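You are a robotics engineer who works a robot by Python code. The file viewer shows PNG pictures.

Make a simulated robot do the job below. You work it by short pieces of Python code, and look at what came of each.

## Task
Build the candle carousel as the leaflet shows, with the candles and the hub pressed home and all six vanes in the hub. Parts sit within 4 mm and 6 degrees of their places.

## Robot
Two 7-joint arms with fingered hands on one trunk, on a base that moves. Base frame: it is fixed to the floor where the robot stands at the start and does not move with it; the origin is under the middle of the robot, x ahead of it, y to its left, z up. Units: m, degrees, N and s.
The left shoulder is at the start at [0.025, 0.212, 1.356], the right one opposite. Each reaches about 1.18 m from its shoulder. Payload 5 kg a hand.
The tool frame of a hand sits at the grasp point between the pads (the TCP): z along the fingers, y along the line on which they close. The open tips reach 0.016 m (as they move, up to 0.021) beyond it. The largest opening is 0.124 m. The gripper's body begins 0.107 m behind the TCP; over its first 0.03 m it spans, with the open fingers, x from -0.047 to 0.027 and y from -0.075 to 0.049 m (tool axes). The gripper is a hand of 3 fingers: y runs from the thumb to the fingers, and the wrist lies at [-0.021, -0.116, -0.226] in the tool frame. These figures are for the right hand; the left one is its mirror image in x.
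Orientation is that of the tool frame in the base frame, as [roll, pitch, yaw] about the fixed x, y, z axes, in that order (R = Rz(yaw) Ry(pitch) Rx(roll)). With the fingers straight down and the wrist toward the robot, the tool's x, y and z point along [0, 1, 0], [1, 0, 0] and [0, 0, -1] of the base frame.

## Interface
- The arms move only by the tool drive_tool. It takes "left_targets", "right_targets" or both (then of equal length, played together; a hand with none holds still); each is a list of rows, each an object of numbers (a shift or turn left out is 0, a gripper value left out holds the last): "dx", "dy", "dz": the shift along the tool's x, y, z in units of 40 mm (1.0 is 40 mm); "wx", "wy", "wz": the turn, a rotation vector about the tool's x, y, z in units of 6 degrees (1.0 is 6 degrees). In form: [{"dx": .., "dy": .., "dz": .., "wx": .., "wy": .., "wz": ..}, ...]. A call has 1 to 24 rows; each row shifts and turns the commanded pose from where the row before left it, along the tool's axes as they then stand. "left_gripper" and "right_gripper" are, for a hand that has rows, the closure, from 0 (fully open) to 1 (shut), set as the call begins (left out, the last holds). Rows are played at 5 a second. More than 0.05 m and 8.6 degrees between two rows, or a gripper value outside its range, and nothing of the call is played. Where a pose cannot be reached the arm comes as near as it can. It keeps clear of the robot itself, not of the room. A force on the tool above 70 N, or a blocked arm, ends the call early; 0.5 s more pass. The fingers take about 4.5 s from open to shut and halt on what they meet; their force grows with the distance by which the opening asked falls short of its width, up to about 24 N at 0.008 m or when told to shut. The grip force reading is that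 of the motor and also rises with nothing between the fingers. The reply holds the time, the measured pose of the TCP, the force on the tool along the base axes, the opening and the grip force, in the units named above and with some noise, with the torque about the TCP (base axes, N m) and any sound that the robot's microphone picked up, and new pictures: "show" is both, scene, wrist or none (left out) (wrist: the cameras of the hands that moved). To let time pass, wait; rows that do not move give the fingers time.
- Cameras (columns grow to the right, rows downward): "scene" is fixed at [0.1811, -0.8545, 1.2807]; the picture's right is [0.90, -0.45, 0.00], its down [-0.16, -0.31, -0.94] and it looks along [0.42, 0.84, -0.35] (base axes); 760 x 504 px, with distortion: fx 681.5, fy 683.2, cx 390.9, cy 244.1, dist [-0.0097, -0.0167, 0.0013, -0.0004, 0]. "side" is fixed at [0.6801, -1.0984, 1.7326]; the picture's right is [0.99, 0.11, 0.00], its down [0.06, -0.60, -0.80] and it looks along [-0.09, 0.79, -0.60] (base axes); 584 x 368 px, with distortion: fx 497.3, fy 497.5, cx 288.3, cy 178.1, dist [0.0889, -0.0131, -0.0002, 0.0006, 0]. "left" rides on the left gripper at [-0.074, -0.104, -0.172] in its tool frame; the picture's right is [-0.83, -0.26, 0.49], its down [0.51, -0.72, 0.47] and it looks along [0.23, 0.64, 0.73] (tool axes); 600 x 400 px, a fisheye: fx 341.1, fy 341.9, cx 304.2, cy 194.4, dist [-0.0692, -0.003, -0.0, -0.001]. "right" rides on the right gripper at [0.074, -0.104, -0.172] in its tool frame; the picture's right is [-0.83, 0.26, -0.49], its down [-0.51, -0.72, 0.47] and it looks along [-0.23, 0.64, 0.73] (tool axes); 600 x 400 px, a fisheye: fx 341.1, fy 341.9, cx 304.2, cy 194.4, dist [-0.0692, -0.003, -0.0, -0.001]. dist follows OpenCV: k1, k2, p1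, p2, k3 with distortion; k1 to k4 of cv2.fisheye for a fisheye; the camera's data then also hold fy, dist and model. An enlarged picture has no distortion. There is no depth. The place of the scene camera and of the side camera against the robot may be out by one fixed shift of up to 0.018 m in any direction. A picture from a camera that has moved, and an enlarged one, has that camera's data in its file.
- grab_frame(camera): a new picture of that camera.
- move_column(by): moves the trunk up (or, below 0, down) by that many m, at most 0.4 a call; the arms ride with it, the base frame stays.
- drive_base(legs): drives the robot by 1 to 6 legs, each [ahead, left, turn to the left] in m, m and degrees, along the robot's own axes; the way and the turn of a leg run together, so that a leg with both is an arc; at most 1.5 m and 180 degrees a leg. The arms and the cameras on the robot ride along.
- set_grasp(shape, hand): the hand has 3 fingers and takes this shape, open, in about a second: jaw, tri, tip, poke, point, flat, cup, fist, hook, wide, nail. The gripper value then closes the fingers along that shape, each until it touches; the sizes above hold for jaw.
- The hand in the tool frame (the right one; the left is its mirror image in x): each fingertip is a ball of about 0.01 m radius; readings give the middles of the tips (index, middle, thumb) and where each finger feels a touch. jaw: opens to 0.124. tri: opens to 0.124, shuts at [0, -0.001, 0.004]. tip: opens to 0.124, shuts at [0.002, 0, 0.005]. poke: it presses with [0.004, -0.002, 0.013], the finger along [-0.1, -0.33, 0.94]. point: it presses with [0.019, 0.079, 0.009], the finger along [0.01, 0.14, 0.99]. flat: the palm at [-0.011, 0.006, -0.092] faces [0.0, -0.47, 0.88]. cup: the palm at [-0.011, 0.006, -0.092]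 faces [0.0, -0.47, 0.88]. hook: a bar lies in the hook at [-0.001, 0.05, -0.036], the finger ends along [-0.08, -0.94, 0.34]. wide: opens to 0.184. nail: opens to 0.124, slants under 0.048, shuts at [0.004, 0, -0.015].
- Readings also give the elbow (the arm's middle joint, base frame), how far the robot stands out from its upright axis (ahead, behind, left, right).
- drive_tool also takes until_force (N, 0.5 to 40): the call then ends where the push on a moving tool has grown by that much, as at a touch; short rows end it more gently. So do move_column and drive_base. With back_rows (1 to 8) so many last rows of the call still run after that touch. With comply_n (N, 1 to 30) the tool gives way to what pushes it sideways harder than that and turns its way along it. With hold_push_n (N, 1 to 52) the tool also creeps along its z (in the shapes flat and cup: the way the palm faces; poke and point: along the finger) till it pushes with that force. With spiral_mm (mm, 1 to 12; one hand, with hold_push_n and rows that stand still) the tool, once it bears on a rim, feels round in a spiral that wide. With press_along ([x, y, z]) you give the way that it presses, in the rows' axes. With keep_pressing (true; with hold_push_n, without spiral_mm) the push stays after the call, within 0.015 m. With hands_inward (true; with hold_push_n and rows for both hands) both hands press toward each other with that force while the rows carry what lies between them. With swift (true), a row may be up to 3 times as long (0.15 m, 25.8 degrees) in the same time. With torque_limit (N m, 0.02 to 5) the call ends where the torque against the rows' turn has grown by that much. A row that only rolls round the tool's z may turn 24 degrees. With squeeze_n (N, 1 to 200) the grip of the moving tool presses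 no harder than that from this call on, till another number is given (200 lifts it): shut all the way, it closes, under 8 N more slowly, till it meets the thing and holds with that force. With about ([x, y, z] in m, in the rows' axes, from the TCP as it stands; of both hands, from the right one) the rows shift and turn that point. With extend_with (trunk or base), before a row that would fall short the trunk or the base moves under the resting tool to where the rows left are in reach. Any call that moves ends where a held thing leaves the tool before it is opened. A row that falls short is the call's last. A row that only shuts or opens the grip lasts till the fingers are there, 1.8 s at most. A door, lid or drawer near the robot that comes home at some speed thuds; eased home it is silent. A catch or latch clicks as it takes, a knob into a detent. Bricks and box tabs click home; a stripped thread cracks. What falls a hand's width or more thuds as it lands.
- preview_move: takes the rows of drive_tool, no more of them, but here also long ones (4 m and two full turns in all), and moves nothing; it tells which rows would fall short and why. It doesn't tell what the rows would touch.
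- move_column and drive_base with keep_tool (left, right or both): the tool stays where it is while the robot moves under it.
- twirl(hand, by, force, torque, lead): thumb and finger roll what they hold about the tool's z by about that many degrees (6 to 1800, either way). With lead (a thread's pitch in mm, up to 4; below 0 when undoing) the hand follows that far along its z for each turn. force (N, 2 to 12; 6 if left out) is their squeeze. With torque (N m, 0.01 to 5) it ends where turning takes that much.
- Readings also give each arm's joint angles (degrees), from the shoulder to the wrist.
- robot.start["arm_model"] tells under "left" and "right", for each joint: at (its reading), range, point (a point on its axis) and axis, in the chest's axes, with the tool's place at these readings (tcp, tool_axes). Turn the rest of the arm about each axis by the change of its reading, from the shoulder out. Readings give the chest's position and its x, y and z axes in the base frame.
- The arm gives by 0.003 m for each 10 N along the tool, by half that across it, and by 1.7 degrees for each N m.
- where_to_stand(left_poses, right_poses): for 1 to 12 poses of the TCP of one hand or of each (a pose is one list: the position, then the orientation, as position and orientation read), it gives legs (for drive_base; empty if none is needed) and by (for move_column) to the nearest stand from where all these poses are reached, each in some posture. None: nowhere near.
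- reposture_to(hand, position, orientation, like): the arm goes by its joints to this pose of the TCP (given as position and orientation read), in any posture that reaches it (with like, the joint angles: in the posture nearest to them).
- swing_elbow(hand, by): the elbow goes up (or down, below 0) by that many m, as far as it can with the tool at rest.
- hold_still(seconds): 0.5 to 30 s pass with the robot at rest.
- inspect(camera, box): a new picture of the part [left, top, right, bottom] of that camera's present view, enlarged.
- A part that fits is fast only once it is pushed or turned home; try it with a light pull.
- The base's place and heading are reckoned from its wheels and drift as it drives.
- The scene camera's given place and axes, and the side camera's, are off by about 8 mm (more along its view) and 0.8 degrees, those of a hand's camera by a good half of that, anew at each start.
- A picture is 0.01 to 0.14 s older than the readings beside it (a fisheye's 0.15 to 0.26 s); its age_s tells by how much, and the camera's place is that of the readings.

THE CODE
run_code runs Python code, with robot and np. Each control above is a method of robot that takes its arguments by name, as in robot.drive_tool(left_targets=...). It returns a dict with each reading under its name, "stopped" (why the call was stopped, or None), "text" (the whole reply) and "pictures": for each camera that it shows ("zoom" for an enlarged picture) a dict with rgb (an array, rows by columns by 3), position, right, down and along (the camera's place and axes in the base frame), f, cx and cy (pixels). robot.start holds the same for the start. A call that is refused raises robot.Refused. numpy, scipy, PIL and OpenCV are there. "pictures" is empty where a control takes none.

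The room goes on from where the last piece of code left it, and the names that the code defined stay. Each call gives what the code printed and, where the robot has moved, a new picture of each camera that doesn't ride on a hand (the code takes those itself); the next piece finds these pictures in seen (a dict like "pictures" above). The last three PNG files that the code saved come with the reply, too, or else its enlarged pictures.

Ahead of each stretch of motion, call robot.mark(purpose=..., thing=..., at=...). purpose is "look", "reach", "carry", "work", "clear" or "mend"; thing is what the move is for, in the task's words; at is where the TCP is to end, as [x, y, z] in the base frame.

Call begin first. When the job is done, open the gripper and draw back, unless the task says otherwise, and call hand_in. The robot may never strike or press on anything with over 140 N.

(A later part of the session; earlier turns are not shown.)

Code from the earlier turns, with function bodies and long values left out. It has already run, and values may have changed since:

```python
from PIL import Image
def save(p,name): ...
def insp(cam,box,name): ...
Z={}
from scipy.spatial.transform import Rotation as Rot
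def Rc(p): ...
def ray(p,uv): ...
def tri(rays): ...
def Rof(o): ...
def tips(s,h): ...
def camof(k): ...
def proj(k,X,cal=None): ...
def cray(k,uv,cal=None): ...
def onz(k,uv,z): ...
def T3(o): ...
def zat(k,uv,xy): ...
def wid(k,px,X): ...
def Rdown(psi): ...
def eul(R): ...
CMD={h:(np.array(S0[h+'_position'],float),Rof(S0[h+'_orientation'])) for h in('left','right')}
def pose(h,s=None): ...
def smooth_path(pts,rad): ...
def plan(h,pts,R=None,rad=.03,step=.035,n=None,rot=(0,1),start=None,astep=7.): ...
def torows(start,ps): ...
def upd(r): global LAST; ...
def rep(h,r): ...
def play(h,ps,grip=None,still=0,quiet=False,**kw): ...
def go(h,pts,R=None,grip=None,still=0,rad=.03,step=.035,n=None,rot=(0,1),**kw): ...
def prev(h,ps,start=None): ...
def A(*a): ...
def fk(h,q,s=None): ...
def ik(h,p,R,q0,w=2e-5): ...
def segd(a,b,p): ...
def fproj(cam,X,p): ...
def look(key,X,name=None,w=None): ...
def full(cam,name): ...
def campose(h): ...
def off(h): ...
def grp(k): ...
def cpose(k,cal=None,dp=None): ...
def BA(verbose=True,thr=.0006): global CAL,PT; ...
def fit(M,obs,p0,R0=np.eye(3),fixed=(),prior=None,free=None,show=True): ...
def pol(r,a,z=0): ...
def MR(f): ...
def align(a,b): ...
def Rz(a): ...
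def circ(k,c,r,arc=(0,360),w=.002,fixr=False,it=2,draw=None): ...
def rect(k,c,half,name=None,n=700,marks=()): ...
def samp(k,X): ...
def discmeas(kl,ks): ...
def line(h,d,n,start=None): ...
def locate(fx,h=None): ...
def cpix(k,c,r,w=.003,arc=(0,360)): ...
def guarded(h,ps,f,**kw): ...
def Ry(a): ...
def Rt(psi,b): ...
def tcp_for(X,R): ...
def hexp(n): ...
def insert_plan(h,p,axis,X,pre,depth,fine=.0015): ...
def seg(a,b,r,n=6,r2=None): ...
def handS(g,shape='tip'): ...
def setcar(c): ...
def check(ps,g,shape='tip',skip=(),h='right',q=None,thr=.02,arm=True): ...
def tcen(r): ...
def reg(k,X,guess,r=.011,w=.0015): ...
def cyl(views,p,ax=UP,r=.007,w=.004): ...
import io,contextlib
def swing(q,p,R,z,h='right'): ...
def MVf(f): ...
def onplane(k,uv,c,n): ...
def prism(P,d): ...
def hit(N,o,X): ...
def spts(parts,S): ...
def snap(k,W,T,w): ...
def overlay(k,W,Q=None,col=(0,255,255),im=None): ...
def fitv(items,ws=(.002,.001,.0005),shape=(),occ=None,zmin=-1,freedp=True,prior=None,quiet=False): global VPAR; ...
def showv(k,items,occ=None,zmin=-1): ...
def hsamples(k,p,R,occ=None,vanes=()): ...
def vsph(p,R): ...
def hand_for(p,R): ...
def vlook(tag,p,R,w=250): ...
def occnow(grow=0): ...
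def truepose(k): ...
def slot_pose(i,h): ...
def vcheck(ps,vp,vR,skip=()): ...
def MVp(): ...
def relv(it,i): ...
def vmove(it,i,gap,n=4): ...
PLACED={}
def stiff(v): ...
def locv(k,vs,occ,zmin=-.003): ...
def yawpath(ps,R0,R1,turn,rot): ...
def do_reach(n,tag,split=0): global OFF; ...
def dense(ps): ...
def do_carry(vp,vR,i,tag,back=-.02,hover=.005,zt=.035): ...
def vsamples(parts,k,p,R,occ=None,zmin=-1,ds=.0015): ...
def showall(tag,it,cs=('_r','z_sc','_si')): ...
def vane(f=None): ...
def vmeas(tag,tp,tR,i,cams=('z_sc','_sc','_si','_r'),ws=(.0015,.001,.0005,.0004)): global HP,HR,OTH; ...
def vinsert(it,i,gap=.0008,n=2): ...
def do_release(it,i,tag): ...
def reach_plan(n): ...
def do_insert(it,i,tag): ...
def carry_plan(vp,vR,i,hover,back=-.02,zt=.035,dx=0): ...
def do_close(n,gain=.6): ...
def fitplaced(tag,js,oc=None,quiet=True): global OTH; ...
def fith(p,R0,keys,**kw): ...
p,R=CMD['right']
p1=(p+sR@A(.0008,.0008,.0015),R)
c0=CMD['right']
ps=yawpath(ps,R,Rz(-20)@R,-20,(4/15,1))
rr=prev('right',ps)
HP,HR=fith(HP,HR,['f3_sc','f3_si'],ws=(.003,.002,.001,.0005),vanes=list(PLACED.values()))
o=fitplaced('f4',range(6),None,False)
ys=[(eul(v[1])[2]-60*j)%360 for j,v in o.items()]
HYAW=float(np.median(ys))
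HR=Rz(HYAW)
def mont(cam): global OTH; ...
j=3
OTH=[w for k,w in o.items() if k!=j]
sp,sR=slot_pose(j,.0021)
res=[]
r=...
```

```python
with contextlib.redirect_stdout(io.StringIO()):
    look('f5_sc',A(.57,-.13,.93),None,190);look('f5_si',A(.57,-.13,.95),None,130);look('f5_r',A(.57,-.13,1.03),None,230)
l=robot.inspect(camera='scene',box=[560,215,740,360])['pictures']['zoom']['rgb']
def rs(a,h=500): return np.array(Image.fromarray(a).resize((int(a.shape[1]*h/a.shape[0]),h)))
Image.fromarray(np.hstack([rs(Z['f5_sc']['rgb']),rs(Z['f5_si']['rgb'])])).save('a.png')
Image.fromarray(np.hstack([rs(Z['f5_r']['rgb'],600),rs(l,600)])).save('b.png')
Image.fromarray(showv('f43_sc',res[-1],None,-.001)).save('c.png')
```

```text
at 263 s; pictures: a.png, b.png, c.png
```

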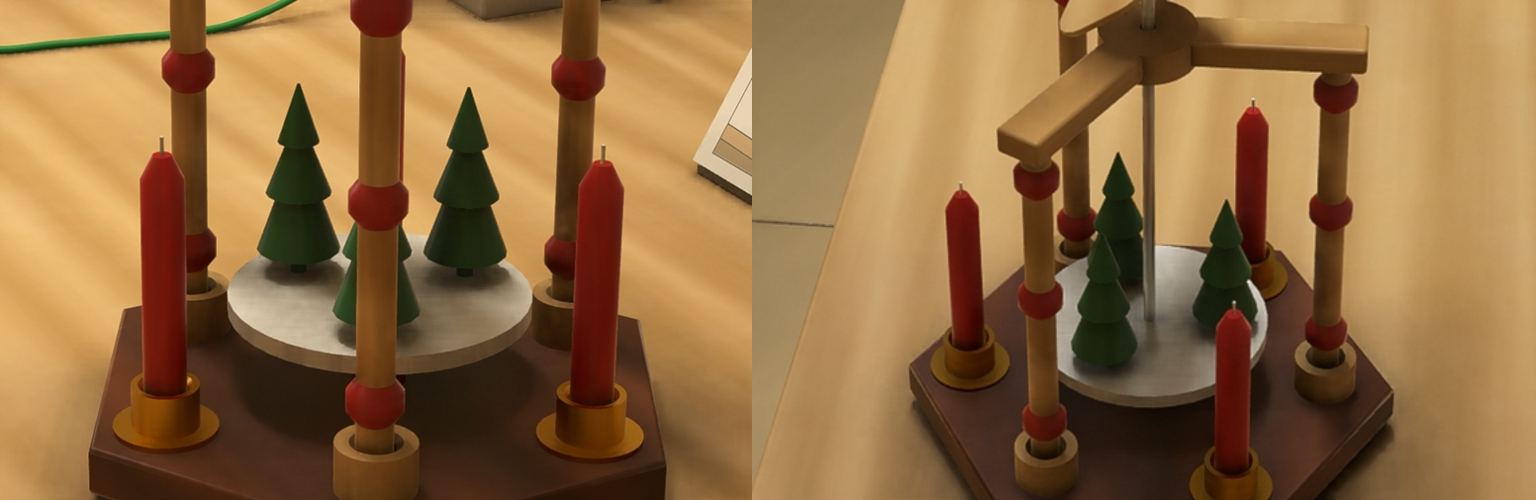

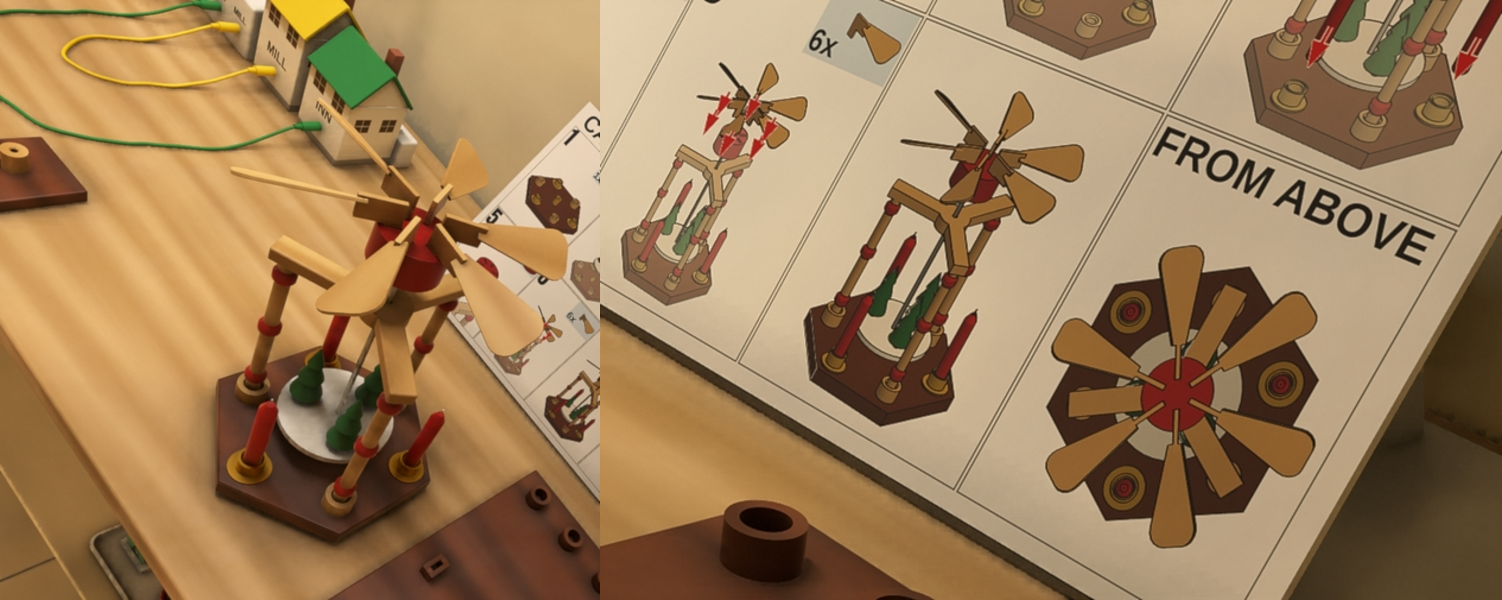

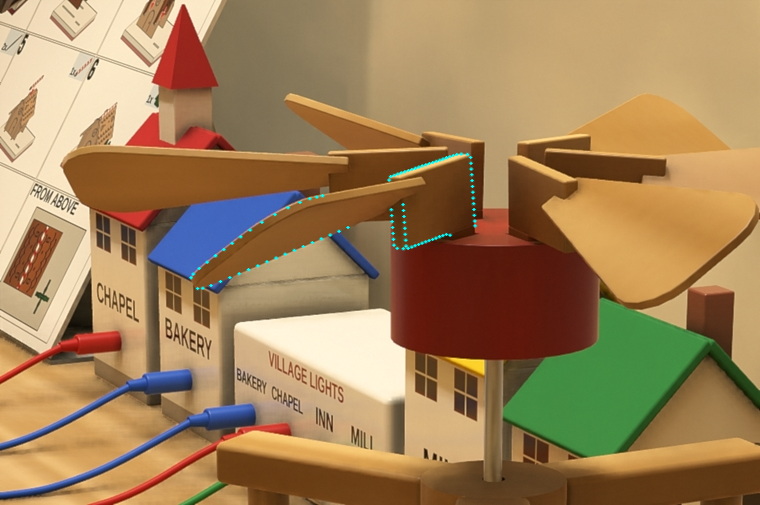

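Request:
hand_in()

```text
Handed in.
```

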